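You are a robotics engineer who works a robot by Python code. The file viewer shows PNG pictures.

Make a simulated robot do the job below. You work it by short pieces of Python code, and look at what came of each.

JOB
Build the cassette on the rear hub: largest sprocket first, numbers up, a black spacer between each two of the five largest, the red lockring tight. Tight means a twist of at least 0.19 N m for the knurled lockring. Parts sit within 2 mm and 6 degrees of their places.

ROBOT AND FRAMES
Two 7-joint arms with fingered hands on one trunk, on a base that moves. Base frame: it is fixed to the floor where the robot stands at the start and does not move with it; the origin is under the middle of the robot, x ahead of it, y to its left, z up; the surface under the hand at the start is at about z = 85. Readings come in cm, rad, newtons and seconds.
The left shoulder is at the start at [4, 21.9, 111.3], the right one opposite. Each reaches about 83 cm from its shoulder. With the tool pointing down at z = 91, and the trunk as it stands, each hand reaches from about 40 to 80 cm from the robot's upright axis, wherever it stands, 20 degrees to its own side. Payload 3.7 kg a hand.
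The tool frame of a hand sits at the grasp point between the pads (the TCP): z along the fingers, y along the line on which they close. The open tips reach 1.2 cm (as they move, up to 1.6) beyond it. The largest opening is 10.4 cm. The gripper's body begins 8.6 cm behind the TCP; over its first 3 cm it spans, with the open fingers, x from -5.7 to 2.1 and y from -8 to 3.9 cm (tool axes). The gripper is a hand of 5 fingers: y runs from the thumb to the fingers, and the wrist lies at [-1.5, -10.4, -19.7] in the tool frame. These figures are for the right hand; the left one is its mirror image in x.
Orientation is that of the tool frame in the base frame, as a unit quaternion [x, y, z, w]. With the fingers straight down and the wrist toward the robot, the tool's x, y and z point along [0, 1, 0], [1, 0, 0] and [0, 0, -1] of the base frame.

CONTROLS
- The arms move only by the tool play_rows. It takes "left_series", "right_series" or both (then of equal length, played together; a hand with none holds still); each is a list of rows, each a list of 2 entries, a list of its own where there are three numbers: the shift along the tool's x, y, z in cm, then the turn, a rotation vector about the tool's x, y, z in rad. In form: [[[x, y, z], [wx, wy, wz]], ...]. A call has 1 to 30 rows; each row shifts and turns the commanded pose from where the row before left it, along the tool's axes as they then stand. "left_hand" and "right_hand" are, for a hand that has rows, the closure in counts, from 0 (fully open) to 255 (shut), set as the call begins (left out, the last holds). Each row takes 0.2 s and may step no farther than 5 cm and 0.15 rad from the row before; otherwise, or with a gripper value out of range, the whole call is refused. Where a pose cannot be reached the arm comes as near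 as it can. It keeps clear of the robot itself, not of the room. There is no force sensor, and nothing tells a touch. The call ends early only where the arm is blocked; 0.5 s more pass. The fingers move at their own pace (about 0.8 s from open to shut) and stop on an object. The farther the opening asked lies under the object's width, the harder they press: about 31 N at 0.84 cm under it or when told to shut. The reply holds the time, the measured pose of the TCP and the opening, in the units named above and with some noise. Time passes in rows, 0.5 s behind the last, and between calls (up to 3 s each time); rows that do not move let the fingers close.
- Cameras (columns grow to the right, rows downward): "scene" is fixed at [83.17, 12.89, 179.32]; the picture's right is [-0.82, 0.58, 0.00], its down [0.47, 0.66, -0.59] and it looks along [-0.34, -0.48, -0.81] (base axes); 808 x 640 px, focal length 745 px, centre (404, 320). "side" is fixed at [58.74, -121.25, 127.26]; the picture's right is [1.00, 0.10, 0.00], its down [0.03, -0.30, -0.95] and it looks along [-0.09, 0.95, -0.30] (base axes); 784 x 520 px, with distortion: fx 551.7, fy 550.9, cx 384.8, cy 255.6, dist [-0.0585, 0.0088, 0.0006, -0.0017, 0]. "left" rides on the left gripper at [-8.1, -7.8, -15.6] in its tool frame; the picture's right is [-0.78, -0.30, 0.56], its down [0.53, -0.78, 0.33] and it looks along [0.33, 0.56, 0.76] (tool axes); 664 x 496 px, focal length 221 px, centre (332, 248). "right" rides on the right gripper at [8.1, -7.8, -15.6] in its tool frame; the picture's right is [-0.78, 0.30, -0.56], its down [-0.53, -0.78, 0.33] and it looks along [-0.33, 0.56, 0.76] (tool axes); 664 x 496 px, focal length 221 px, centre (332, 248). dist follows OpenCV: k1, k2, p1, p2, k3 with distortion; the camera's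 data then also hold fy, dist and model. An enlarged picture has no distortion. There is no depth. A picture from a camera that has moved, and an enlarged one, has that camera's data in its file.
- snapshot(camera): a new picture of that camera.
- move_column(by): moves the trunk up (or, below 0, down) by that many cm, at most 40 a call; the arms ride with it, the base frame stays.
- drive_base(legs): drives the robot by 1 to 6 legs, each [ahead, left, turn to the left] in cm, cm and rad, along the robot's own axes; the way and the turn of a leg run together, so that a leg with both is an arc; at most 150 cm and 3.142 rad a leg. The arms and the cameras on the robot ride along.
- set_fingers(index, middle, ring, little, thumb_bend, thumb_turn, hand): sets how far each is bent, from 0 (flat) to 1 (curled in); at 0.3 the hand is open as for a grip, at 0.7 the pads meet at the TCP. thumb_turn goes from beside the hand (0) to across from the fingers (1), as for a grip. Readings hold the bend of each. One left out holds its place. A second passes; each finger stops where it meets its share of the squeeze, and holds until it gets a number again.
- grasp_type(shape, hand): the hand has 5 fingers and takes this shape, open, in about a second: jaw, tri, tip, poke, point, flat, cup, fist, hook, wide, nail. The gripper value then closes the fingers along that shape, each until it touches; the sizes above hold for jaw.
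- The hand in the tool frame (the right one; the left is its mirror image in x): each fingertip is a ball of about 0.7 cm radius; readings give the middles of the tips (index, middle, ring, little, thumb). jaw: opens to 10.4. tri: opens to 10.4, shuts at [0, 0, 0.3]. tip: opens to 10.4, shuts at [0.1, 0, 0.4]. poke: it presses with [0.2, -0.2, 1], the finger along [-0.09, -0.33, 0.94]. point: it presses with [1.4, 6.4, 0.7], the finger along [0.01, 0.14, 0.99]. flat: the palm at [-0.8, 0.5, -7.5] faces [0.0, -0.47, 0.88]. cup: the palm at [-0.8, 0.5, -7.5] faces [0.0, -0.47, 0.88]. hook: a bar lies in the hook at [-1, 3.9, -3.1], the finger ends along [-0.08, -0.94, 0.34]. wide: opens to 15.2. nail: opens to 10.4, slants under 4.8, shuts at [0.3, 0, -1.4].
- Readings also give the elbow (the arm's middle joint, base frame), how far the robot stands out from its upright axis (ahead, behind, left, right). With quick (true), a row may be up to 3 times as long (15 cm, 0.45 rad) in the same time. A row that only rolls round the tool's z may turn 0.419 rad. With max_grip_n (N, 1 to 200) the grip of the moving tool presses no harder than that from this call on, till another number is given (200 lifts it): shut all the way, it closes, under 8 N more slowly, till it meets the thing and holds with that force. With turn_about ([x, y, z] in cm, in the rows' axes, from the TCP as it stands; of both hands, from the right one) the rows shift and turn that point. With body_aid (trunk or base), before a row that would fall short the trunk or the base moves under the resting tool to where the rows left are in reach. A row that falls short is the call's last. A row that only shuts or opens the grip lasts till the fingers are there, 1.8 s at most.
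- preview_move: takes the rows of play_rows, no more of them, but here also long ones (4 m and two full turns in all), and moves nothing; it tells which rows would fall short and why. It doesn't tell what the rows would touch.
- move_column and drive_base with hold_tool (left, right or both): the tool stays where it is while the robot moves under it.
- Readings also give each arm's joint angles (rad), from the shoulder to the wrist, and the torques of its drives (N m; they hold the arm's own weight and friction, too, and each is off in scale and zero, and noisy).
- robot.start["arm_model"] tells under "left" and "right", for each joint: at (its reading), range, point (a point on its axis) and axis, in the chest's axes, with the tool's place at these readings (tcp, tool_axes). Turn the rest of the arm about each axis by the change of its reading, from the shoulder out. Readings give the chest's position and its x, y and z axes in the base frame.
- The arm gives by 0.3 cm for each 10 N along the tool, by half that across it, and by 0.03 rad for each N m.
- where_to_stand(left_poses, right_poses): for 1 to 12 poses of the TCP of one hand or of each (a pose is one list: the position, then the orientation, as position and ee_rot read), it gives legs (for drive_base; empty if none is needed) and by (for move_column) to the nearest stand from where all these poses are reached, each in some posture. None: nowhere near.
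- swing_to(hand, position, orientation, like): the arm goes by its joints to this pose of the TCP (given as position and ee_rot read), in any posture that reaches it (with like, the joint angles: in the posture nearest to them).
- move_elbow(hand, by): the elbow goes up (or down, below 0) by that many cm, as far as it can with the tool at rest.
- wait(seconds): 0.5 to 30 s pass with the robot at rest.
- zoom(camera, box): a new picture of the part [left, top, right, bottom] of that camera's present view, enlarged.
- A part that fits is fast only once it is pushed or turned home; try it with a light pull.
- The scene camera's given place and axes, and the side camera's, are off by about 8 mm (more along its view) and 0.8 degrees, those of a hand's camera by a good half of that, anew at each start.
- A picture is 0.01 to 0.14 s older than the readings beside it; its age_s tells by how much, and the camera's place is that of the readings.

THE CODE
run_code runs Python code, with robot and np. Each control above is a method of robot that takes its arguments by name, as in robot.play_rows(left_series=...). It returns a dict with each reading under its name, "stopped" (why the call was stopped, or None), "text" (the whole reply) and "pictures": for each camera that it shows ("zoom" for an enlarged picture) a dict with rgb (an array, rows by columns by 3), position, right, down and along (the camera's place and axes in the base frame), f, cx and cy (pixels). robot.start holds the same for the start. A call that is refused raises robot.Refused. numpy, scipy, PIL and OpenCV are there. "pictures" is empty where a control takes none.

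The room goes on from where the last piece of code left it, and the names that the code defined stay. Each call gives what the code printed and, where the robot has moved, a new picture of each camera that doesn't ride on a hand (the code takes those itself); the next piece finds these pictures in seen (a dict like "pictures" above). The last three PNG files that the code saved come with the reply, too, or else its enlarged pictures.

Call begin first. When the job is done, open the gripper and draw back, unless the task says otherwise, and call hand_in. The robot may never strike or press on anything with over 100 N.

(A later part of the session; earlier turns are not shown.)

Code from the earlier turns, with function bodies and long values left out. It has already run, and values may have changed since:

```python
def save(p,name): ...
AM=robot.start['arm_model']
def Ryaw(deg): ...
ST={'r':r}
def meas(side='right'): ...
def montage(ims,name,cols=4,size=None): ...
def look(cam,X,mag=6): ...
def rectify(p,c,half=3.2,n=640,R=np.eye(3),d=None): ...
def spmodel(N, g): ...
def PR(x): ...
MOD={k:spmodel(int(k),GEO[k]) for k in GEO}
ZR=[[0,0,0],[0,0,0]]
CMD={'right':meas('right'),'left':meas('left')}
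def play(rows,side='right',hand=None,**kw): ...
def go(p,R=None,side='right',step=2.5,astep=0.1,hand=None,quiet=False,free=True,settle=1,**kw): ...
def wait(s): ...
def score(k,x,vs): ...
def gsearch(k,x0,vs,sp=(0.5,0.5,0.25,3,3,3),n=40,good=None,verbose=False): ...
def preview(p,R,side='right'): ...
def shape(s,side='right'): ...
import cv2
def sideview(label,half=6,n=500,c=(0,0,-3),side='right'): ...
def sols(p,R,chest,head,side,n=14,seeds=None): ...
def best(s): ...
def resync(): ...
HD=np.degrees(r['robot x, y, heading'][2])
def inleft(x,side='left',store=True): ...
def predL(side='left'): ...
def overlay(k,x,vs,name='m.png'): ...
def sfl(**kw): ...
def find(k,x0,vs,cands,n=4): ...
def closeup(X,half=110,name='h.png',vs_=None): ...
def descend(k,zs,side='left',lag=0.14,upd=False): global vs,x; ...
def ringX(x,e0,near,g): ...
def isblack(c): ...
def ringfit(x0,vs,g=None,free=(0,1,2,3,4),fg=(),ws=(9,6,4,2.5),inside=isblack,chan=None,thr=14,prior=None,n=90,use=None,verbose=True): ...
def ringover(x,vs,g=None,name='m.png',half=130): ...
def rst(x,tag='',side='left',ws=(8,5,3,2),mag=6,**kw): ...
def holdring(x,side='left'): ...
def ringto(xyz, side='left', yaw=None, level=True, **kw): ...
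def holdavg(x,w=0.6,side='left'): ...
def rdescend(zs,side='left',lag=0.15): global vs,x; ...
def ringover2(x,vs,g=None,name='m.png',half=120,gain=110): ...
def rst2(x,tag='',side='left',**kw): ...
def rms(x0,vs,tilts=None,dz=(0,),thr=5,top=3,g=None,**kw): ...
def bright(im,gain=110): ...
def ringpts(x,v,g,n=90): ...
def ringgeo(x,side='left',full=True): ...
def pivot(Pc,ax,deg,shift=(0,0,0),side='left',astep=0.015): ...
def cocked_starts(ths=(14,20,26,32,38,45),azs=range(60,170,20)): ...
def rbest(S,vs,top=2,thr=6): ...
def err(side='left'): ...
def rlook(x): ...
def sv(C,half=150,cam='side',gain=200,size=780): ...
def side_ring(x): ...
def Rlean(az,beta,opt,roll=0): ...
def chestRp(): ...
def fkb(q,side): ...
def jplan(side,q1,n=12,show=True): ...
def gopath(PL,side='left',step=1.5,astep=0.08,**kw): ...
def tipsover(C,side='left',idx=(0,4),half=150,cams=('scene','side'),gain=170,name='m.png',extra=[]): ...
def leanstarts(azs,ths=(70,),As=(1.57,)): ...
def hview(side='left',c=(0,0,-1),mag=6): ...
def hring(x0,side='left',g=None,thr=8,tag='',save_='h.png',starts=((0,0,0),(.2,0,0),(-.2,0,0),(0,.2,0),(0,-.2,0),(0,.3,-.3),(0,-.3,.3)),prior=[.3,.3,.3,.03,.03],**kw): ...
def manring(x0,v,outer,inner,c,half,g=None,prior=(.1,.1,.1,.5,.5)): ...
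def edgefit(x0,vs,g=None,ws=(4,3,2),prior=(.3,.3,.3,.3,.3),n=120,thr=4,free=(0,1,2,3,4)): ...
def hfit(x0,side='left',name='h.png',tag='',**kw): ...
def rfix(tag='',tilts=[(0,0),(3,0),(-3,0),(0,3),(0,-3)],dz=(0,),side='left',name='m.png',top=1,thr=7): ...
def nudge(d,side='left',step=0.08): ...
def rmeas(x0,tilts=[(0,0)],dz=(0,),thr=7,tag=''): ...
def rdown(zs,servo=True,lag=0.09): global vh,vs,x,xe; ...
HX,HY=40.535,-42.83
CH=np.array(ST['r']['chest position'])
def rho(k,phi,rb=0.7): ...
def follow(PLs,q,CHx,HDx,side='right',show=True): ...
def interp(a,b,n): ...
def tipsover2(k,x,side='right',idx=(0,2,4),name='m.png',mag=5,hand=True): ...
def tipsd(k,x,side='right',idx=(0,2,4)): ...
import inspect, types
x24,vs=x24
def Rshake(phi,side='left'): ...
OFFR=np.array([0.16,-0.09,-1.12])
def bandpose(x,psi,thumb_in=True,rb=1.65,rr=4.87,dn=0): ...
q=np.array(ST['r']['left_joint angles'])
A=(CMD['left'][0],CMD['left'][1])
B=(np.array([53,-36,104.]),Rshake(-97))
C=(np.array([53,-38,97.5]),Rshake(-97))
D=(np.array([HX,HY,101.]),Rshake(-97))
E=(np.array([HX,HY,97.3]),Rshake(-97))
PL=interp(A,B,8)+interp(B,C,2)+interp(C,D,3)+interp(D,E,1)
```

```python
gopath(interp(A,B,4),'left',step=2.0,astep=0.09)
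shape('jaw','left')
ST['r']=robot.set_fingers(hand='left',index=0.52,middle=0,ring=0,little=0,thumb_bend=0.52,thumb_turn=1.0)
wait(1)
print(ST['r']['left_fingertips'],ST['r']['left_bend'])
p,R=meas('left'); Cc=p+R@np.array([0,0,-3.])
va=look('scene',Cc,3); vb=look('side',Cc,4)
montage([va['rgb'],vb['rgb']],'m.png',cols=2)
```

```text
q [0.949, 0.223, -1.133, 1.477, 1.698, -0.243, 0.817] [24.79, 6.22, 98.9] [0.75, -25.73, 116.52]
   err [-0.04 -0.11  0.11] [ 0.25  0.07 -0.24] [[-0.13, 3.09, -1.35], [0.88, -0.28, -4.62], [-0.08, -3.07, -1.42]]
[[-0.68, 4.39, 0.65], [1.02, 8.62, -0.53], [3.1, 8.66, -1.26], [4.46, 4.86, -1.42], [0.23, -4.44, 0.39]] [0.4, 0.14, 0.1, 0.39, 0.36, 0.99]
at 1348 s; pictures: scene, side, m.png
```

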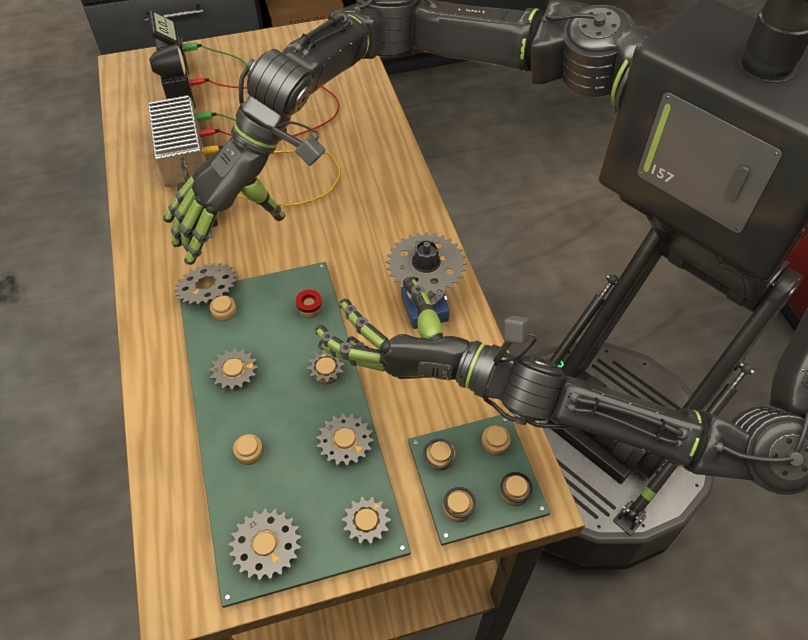

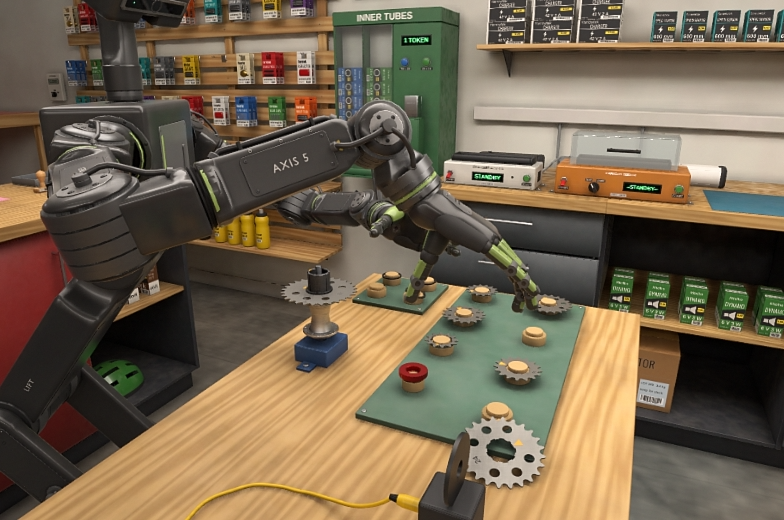

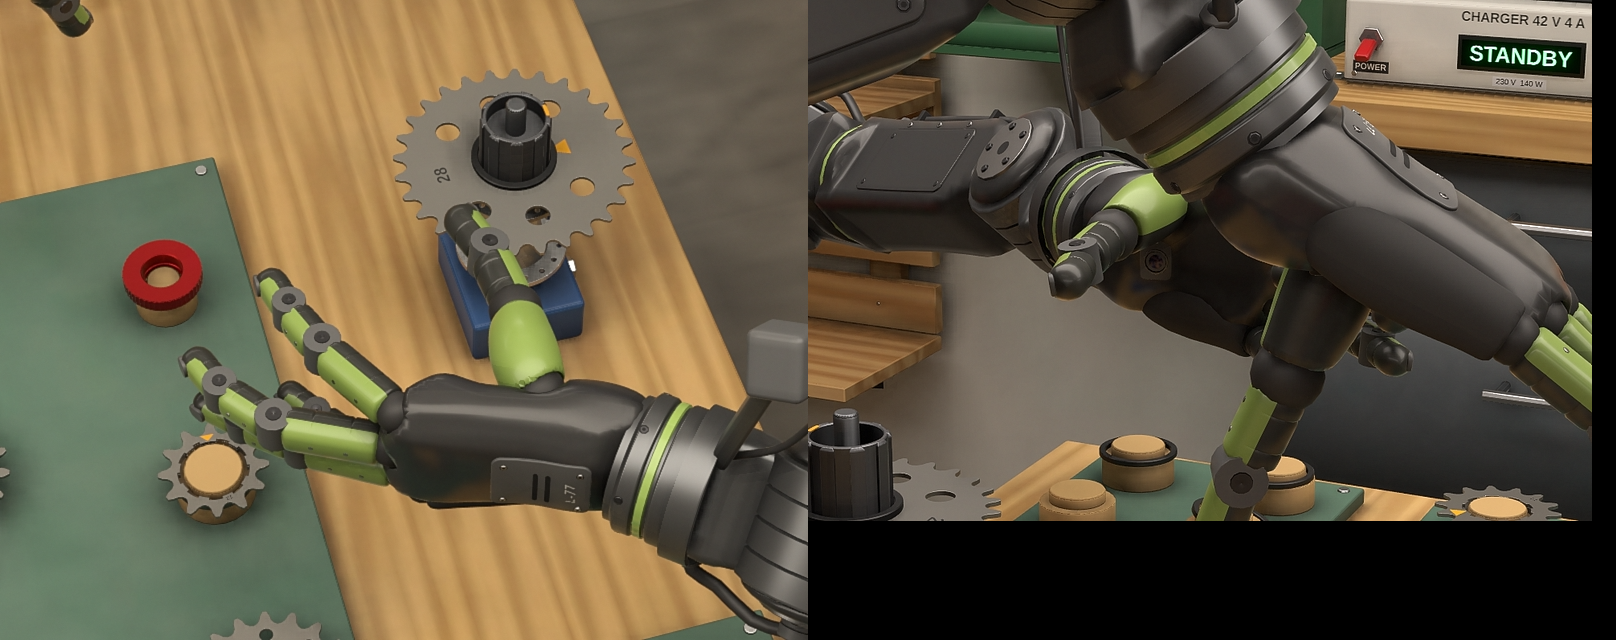

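```python
play([ZR]*2,'left',0,max_grip_n=200)
print(ST['r']['left_fingertips'],ST['r']['left_bend'])
ST['r']=robot.set_fingers(hand='left',index=0.52,middle=0,ring=0,little=0,thumb_bend=0.52,thumb_turn=1.0)
wait(1)
print(ST['r']['left_fingertips'],ST['r']['left_bend'])
def topview(cam,side='left',c=(-1.3,0,-3),half=9,n=720,mag=3):
    p,R=meas(side); Cc=p+R@np.array(c); v=look(cam,Cc,mag)
    im=rectify(v,Cc,half=half,n=n,R=np.c_[R[:,1],-R[:,2],np.cross(R[:,1],-R[:,2])]).copy()
    for t in ST['r'][side+'_fingertips']:
        cv2.circle(im,(int((t[1]-c[1]+half)/(2*half)*n),int((t[2]-c[2]+half)/(2*half)*n)),3,(255,0,0),-1)
    for g in range(-12,13,2):
        u=int((g-c[1]+half)/(2*half)*n); w=int((g-c[2]+half)/(2*half)*n)
        cv2.line(im,(u,0),(u,10),(255,255,0),1); cv2.putText(im,str(g),(u-8,24),0,0.4,(255,255,0)); cv2.line(im,(0,w),(10,w),(255,255,0),1); cv2.putText(im,str(g),(12,w+4),0,0.4,(255,255,0))
    return im
im=topview('scene',c=(-0.4,0,-3))
s_=720/18
for rr,col in ((4.87,(0,255,255)),(1.72,(0,255,255)),(5.9,(255,0,255))): cv2.circle(im,(360,int((-0.8+3+9)*s_)),int(rr*s_),col,1)
vh_=robot.snapshot(camera='left')['pictures']['left']
montage([im,vh_['rgb']],'m.png',cols=2)
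```

```text
[[-0.6, 5.76, 0.36], [1.05, 6.07, 0.36], [2.71, 5.97, -0.04], [4.3, 5.69, -1.91], [-0.05, -5.85, 0.13]] [0.31, 0.29, 0.3, 0.31, 0.37, 0.97]
[[-0.63, 3.0, 0.38], [1.05, 10.63, -2.0], [3.29, 9.8, -2.38], [5.38, 7.53, -3.64], [-0.11, -3.14, 0.28]] [0.52, 0.01, 0.0, 0.0, 0.38, 1.0]
at 1351 s; pictures: scene, side, m.png
```

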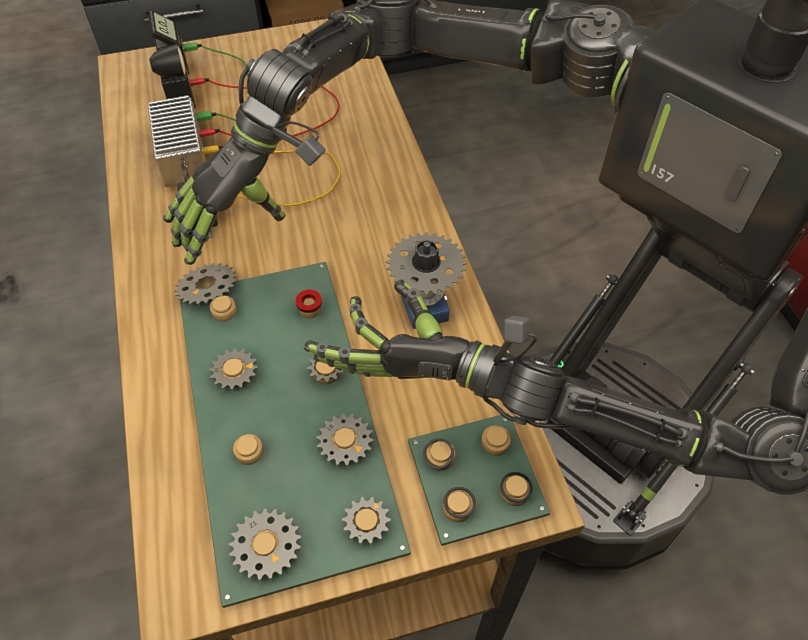

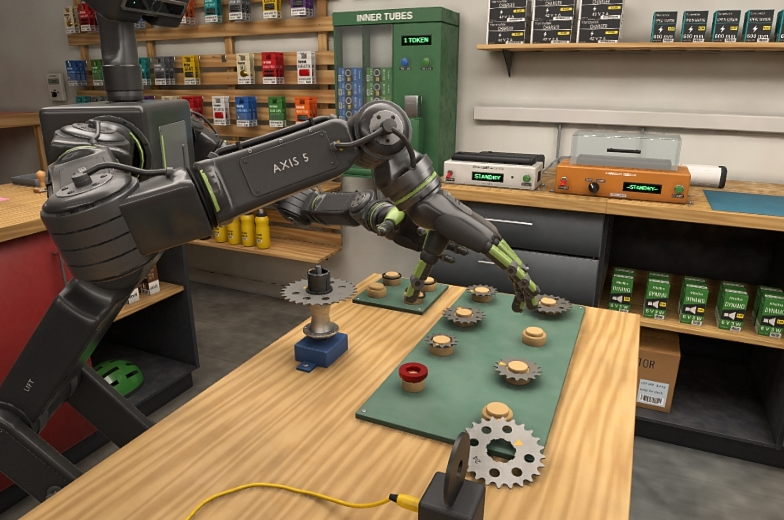

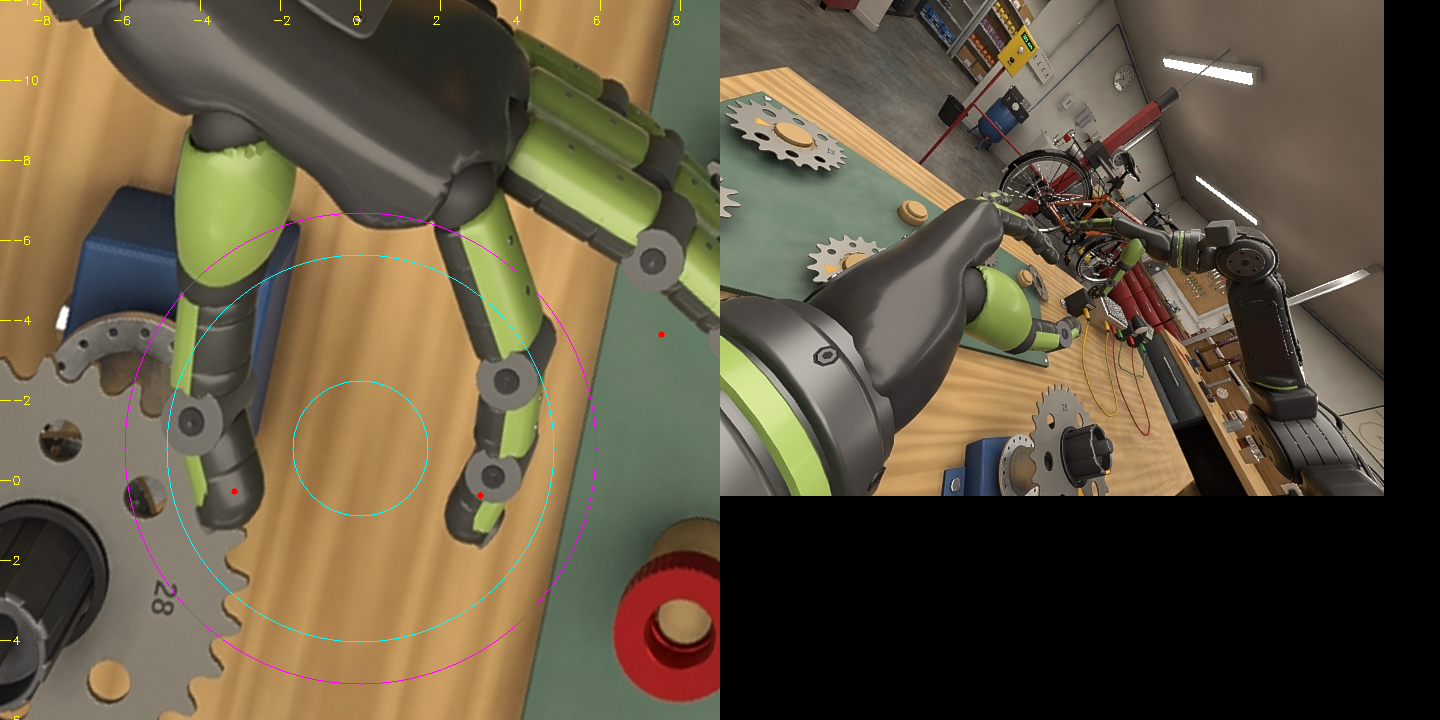

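```python
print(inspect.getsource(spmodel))
print(type(MOD['24']), [np.shape(a) for a in MOD['24']])
shape('nail','right')
ims=[]
for c in (138,152,165):
    play([ZR]*3,'right',c,max_grip_n=200)
    ims.append(sideview('nail %d'%c,half=5,c=(0,0,-2.5)))
montage(ims,'m.png',cols=3)
```

```text
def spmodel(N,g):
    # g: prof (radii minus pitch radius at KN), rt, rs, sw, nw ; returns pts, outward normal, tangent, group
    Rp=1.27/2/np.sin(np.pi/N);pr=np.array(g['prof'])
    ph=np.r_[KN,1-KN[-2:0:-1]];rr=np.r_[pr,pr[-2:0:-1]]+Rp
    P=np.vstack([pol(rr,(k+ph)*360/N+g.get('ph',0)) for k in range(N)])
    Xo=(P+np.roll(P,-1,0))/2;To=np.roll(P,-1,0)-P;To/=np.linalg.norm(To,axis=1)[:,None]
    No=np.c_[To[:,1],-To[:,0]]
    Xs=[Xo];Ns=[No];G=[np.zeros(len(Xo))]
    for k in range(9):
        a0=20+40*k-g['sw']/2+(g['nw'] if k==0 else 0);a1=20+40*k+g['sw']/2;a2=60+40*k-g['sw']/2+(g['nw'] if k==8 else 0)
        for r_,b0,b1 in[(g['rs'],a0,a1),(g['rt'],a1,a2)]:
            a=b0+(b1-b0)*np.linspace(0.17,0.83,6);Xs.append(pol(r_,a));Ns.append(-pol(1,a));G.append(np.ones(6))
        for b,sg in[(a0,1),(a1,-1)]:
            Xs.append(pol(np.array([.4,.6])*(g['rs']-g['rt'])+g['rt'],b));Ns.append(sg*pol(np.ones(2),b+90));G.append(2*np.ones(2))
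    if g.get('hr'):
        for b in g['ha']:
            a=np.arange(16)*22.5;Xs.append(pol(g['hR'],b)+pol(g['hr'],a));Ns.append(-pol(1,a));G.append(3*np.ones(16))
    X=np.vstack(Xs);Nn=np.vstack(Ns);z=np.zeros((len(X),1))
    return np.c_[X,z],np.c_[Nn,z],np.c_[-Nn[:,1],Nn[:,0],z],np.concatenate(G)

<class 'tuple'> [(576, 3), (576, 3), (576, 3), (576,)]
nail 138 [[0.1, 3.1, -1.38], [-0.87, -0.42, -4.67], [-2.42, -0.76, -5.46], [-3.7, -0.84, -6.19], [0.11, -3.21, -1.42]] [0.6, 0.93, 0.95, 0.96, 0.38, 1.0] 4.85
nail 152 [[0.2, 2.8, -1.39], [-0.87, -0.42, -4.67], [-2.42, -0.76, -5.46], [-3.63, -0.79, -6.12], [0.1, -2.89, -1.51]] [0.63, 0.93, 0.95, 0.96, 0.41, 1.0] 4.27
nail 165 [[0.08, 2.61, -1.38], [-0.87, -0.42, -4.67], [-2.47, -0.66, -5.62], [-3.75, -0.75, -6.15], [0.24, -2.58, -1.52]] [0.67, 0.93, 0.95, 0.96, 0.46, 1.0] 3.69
at 1356 s; pictures: scene, side, m.png
```

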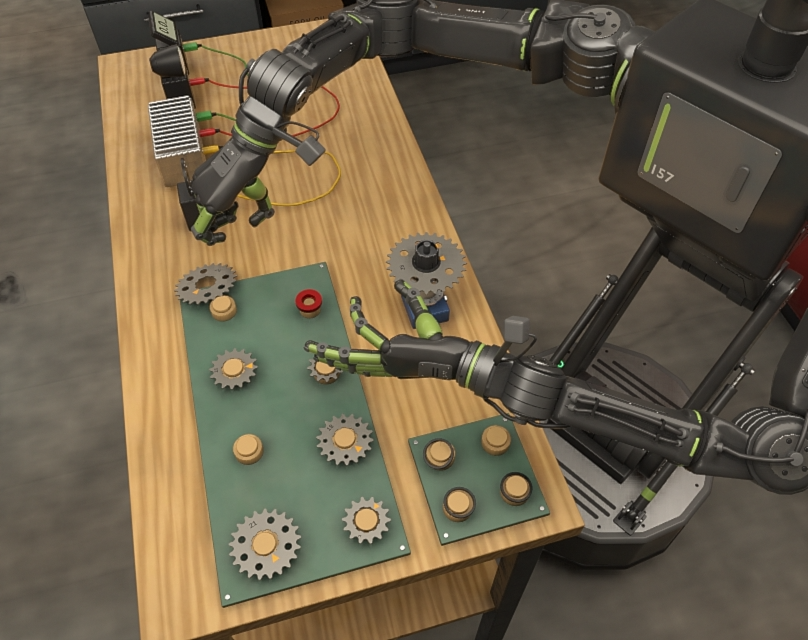

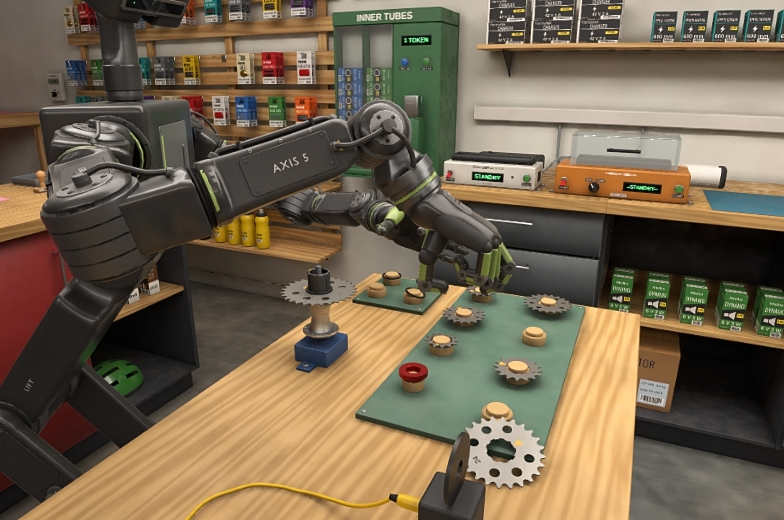

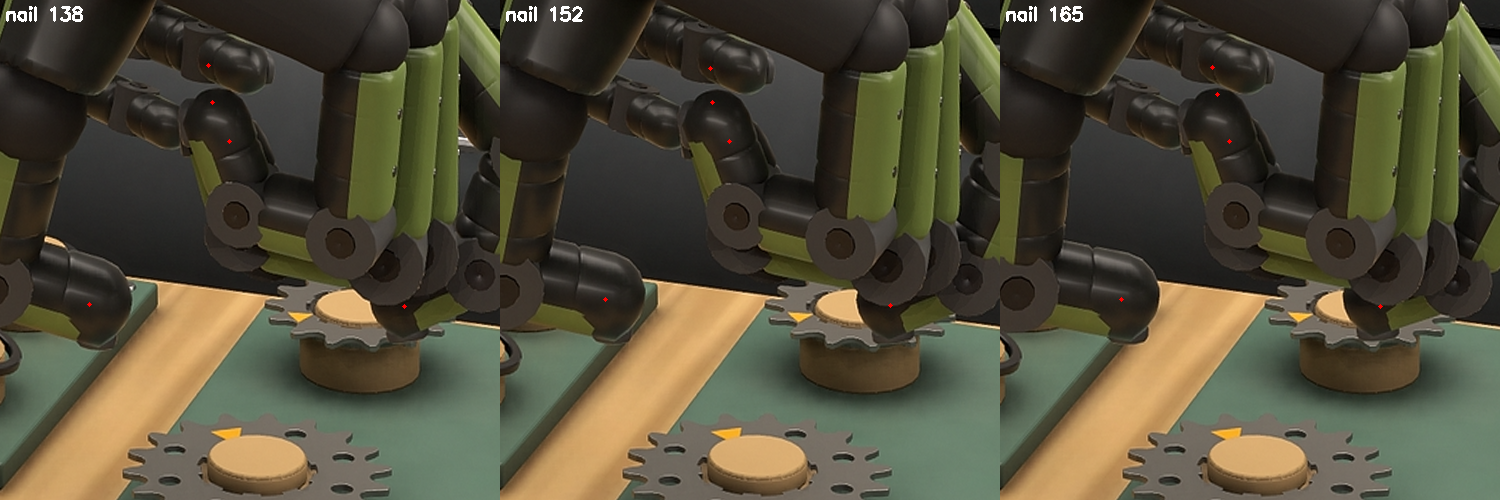

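```python
play([ZR]*2,'right',158)
OFFR=np.array([0.14,0.0,-1.14])
psi=140+x24[5]
pg,Rg=bandpose(x24,psi,False,rb=1.62,dn=0)
n24=PR(x24)[1][:,2]
print(pg,preview(pg+4*n24,Rg)[:300])
go(pg+5*n24,Rg,step=1.5,astep=0.06)
go(pg+1.2*n24,Rg,step=0.6)
wait(0.5); err('right')
tipsover2('24',x24,idx=(0,4),mag=6)
```

```text
[ 63.563 -65.228  85.636] every row is in reach
right fingertips at the last pose, as now bent (base frame): [[66.2, -67.2, 90.7], [62.9, -68.0, 93.9], [62.2, -69.7, 94.4], [61.7, -70.9, 94.7], [61.1, -65.6, 91.2]]
go right [ 63.523 -66.473  90.479] yaw -16.7 err [ 0.13 -0.05  0.  ] [0.04 0.42 0.04] q [ 1.06  1.24 -1.1   1.31  1.3  -0.91  0.63]
go right [ 63.553 -65.527  86.799] yaw -16.7 err [0.08 0.05 0.01] [-0.12  0.44  0.05] q [ 0.99  1.21 -1.12  1.3   1.26 -0.83  0.68]
   err [0.06 0.03 0.02] [-0.09  0.31  0.03] [[0.02, 2.68, -1.39], [-0.87, -0.42, -4.67], [0.2, -2.65, -1.43]]
   tips r [0.49 5.82] gap off deg [ 2.6 -3.9] n [1.53 1.61]
at 1362 s; pictures: scene, side, m.png
```

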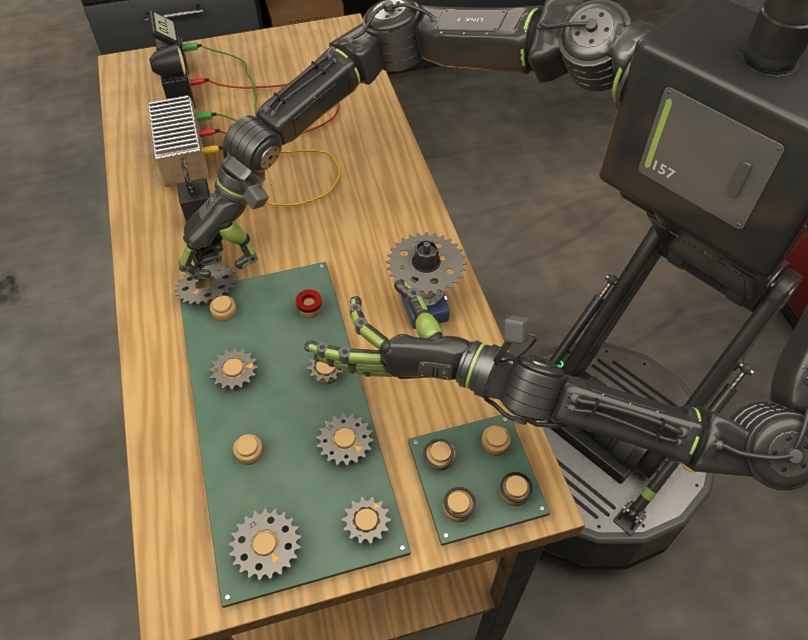

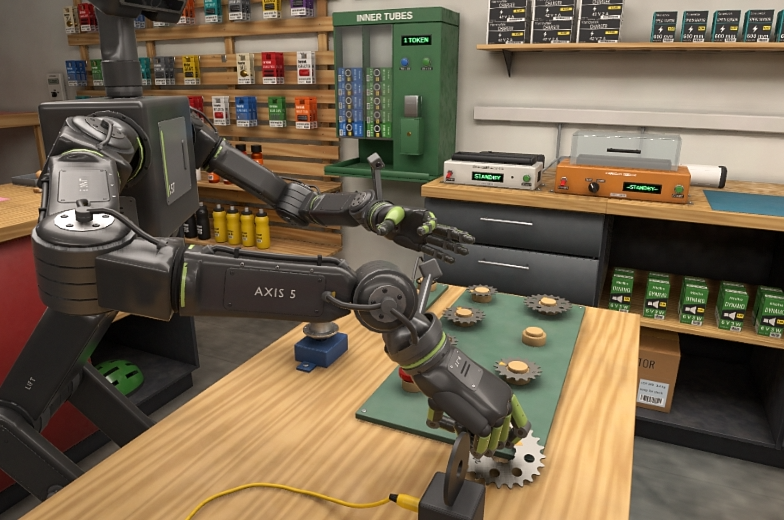

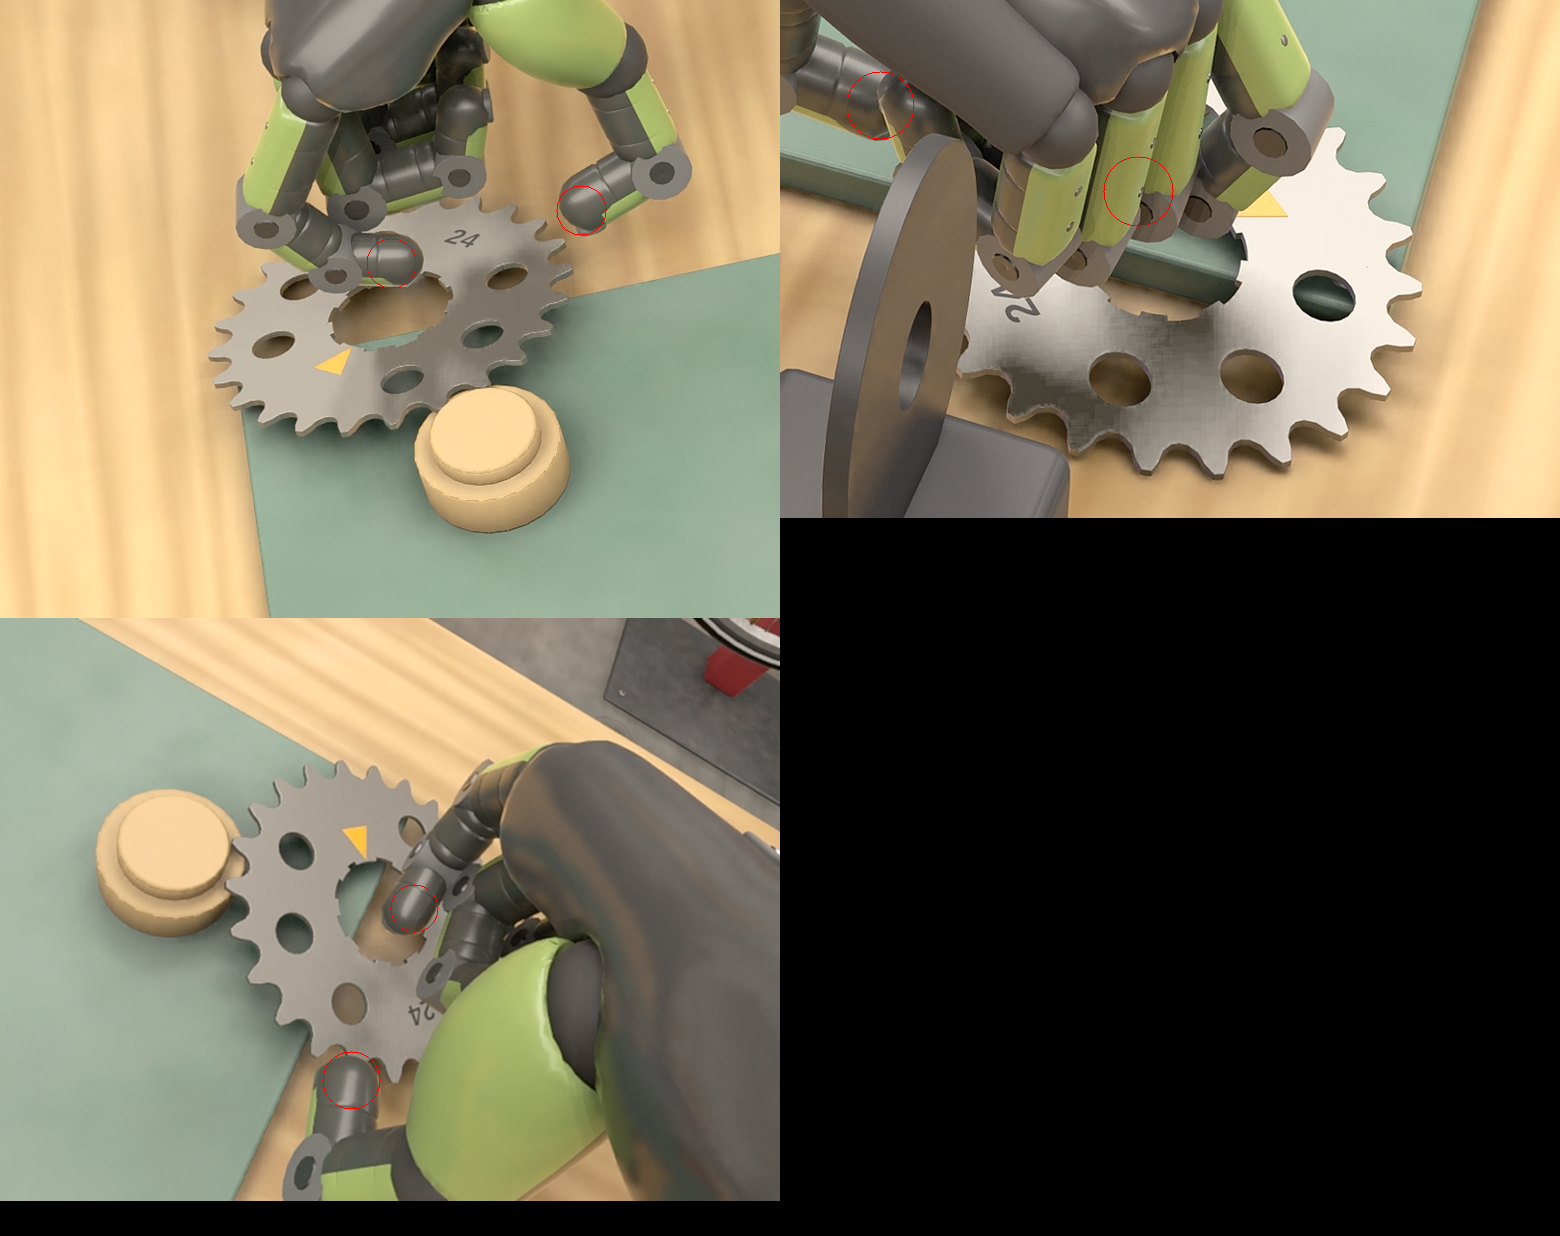

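```python
def trk3(k,x0,tag='',cams=('scene','side','right'),n=4,sp=(0.15,0.15,0.15,2,2,1.5)):
    vs=[look(c,x0[:3],6 if c in('scene','side') else 2.8) for c in cams]
    b=gsearch(k,np.array(x0,float),vs,sp=sp,n=n)
    xx=[a for a in b if np.size(a)==6][0] if isinstance(b,tuple) else b
    print(tag,np.round(xx,2),'sc',score(k,xx,vs)); return np.array(xx),vs
x,vs=trk3('24',x24,'before')
e_=Rg[:,1]
go(pg-0.05*e_,Rg,step=0.25,free=False)
wait(0.5); err('right')
x,vs=trk3('24',x24,'down')
tipsover2('24',x24,idx=(0,4),mag=6)
```

```text
before [ 66.7  -66.32  86.55  14.4   -0.5   22.89] sc 696
go right [ 63.515 -65.214  85.64 ] yaw -16.7 err [0.13 0.   0.04] [ 0.09 -0.25  0.05] q [ 0.96  1.21 -1.12  1.3   1.24 -0.79  0.69]
   err [0.14 0.01 0.05] [ 0.01 -0.33  0.11] [[0.02, 2.68, -1.39], [-0.87, -0.42, -4.67], [0.2, -2.65, -1.43]]
down [ 66.69 -66.32  86.55  14.36  -0.49  22.93] sc 871
   tips r [0.49 5.82] gap off deg [ 2.9 -3.6] n [0.4  0.41]
at 1364 s; pictures: scene, side, m.png
```

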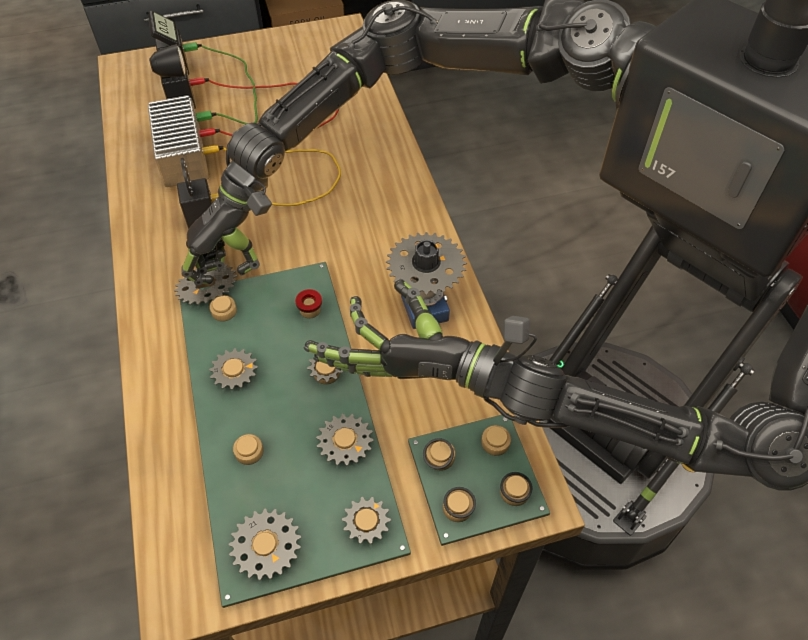

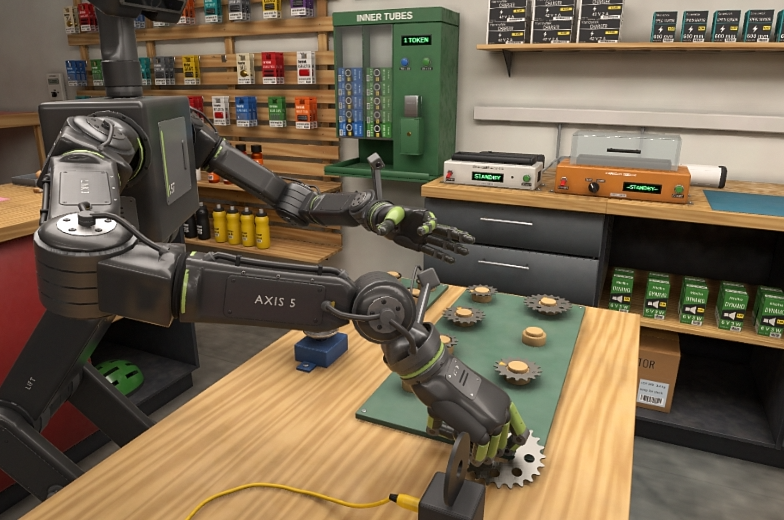

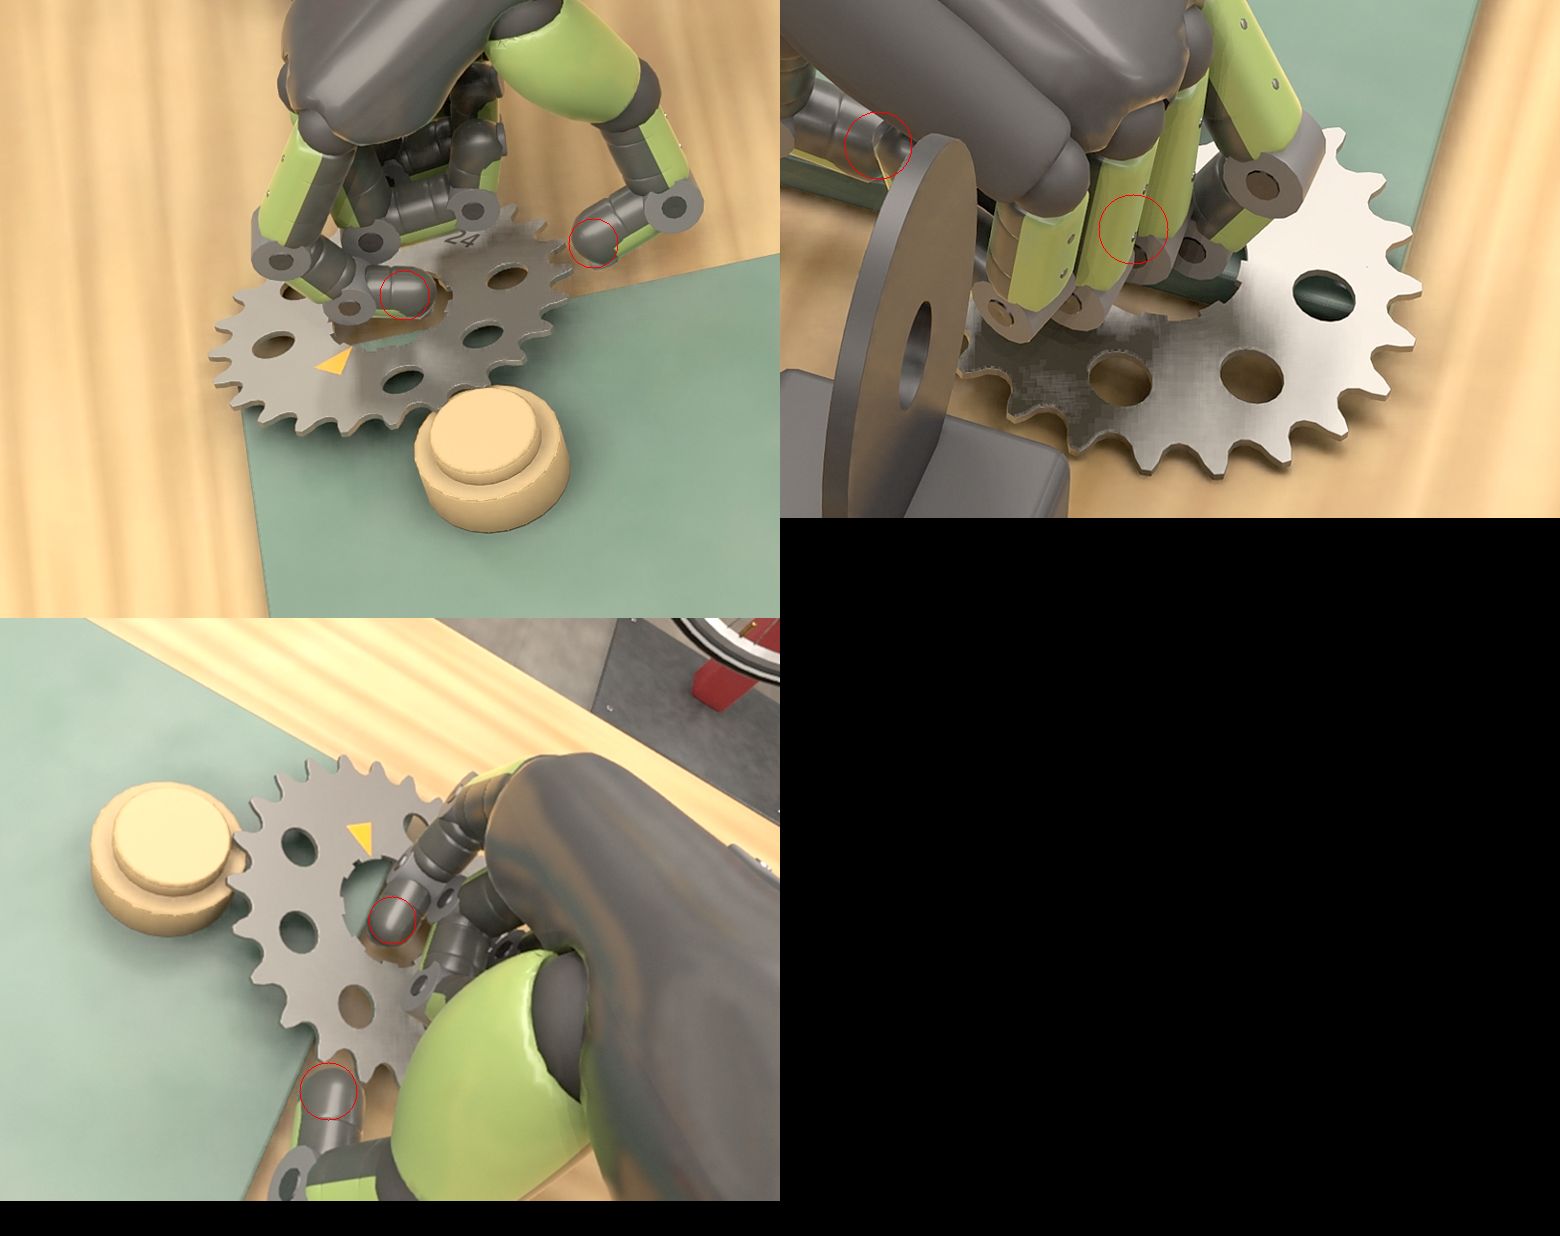

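```python
nudge(-0.07*e_-0.03*n24,'right')
play([ZR]*6,'right',255,max_grip_n=5)
print(ST['r']['right_width'],ST['r']['right_bend']); err('right')
x,vs=trk3('24',x24,'closed')
wait(1); print(ST['r']['right_width']); err('right')
x,vs=trk3('24',x,'closed')
tipsover2('24',x,idx=(0,4),mag=6)
```

```text
2.86 [0.71, 0.97, 0.98, 0.99, 0.5, 1.0]
   err [0.05 0.08 0.1 ] [ 0.01 -0.33  0.11] [[0.21, 2.11, -1.34], [-0.83, -0.46, -5.31], [0.2, -2.25, -1.48]]
closed [ 66.52 -66.24  86.56  14.31  -2.12  22.52] sc 632
2.86
   err [0.04 0.08 0.11] [ 0.01 -0.33  0.11] [[0.21, 2.11, -1.34], [-0.83, -0.46, -5.31], [0.2, -2.25, -1.48]]
closed [ 66.51 -66.24  86.57  14.3   -2.11  22.5 ] sc 647
   tips r [1.06 5.41] gap off deg [ 3.4 -3.9] n [0.4  0.64]
at 1368 s; pictures: scene, side, m.png
```

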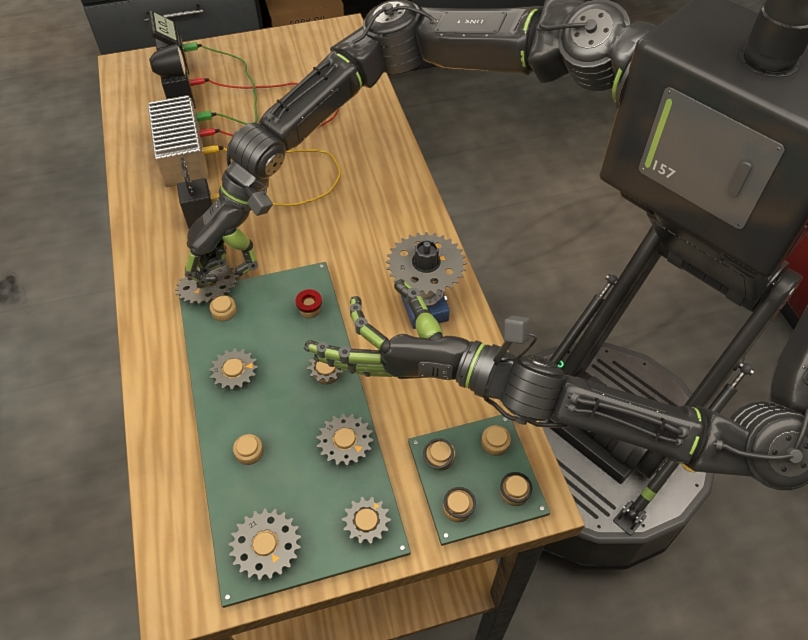

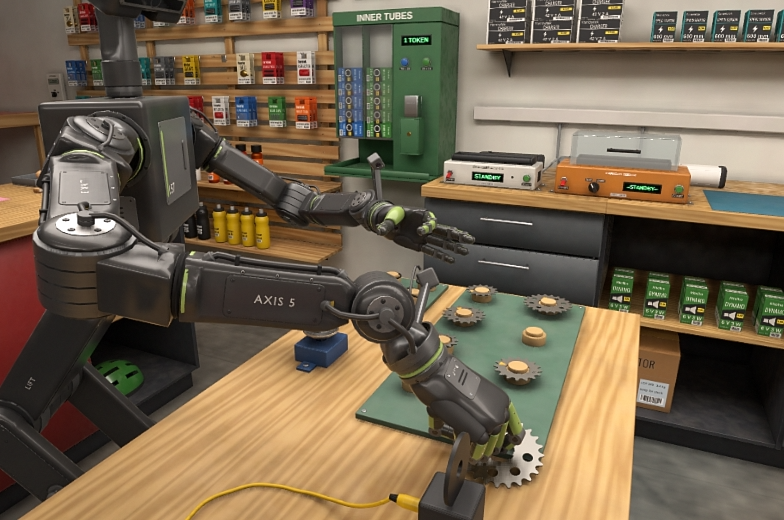

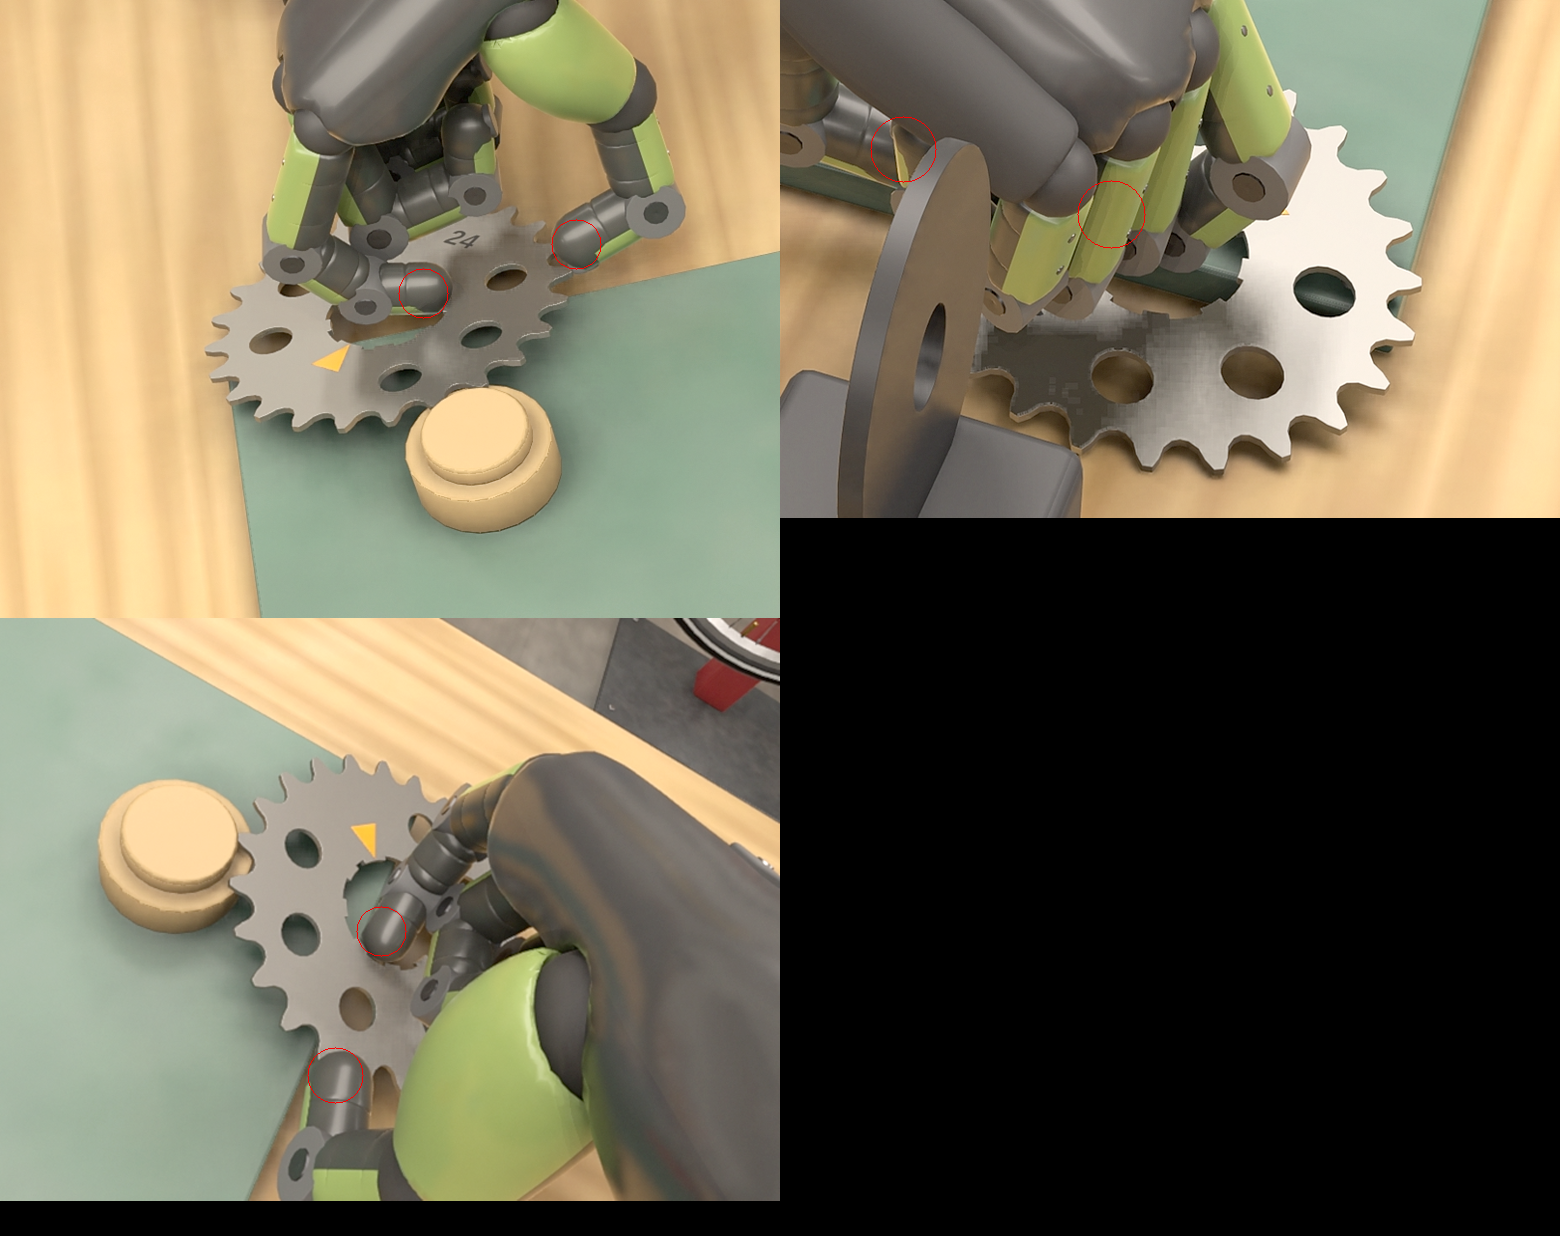

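```python
inleft(x,'right')
for i in range(2):
    nudge(np.array([0,-0.03,0.3]),'right',step=0.1)
    x,vs=trk3('24',predL('right'),'lift',n=6,sp=(0.15,0.15,0.2,3,3,1.5))
    print('   pred',np.round(predL('right'),2),ST['r']['right_width']); inleft(x,'right')
wait(2); x,vs=trk3('24',x,'wait'); inleft(x,'right')
overlay('24',x,vs)
```

```text
in right [ 0.16  3.17 -1.16] n [-0.006 -0.028 -1.   ] zero dir 92.3 [[0.21, 2.11, -1.34], [-0.83, -0.46, -5.31], [0.2, -2.25, -1.48]]
lift [ 66.58 -66.27  86.65  15.46  -0.68  22.43] sc 662
   pred [ 66.51 -66.27  86.87  14.3   -2.11  22.5 ] 2.83
      in right [ 0.12  3.25 -0.94] n [-0.018  0.002 -1.   ] zero dir 90.9 [[0.21, 2.11, -1.34], [-0.83, -0.46, -5.31], [0.2, -2.25, -1.48]]
lift [ 66.57 -66.23  86.93  18.83  -0.84  22.47] sc 629
   pred [ 66.58 -66.3   86.95  15.46  -0.68  22.43] 2.83
      in right [ 0.18  3.22 -0.91] n [-0.075  0.016 -0.997] zero dir 93.2 [[0.21, 2.11, -1.34], [-0.83, -0.46, -5.31], [0.2, -2.25, -1.48]]
wait [ 66.51 -66.18  86.95  19.03  -1.43  24.01] sc 648
      in right [ 0.21  3.14 -0.92] n [-0.082  0.008 -0.997] zero dir 94.2 [[0.22, 2.06, -1.35], [-0.83, -0.46, -5.31], [0.08, -2.28, -1.52]]
at 1373 s; pictures: scene, side, m.png
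```

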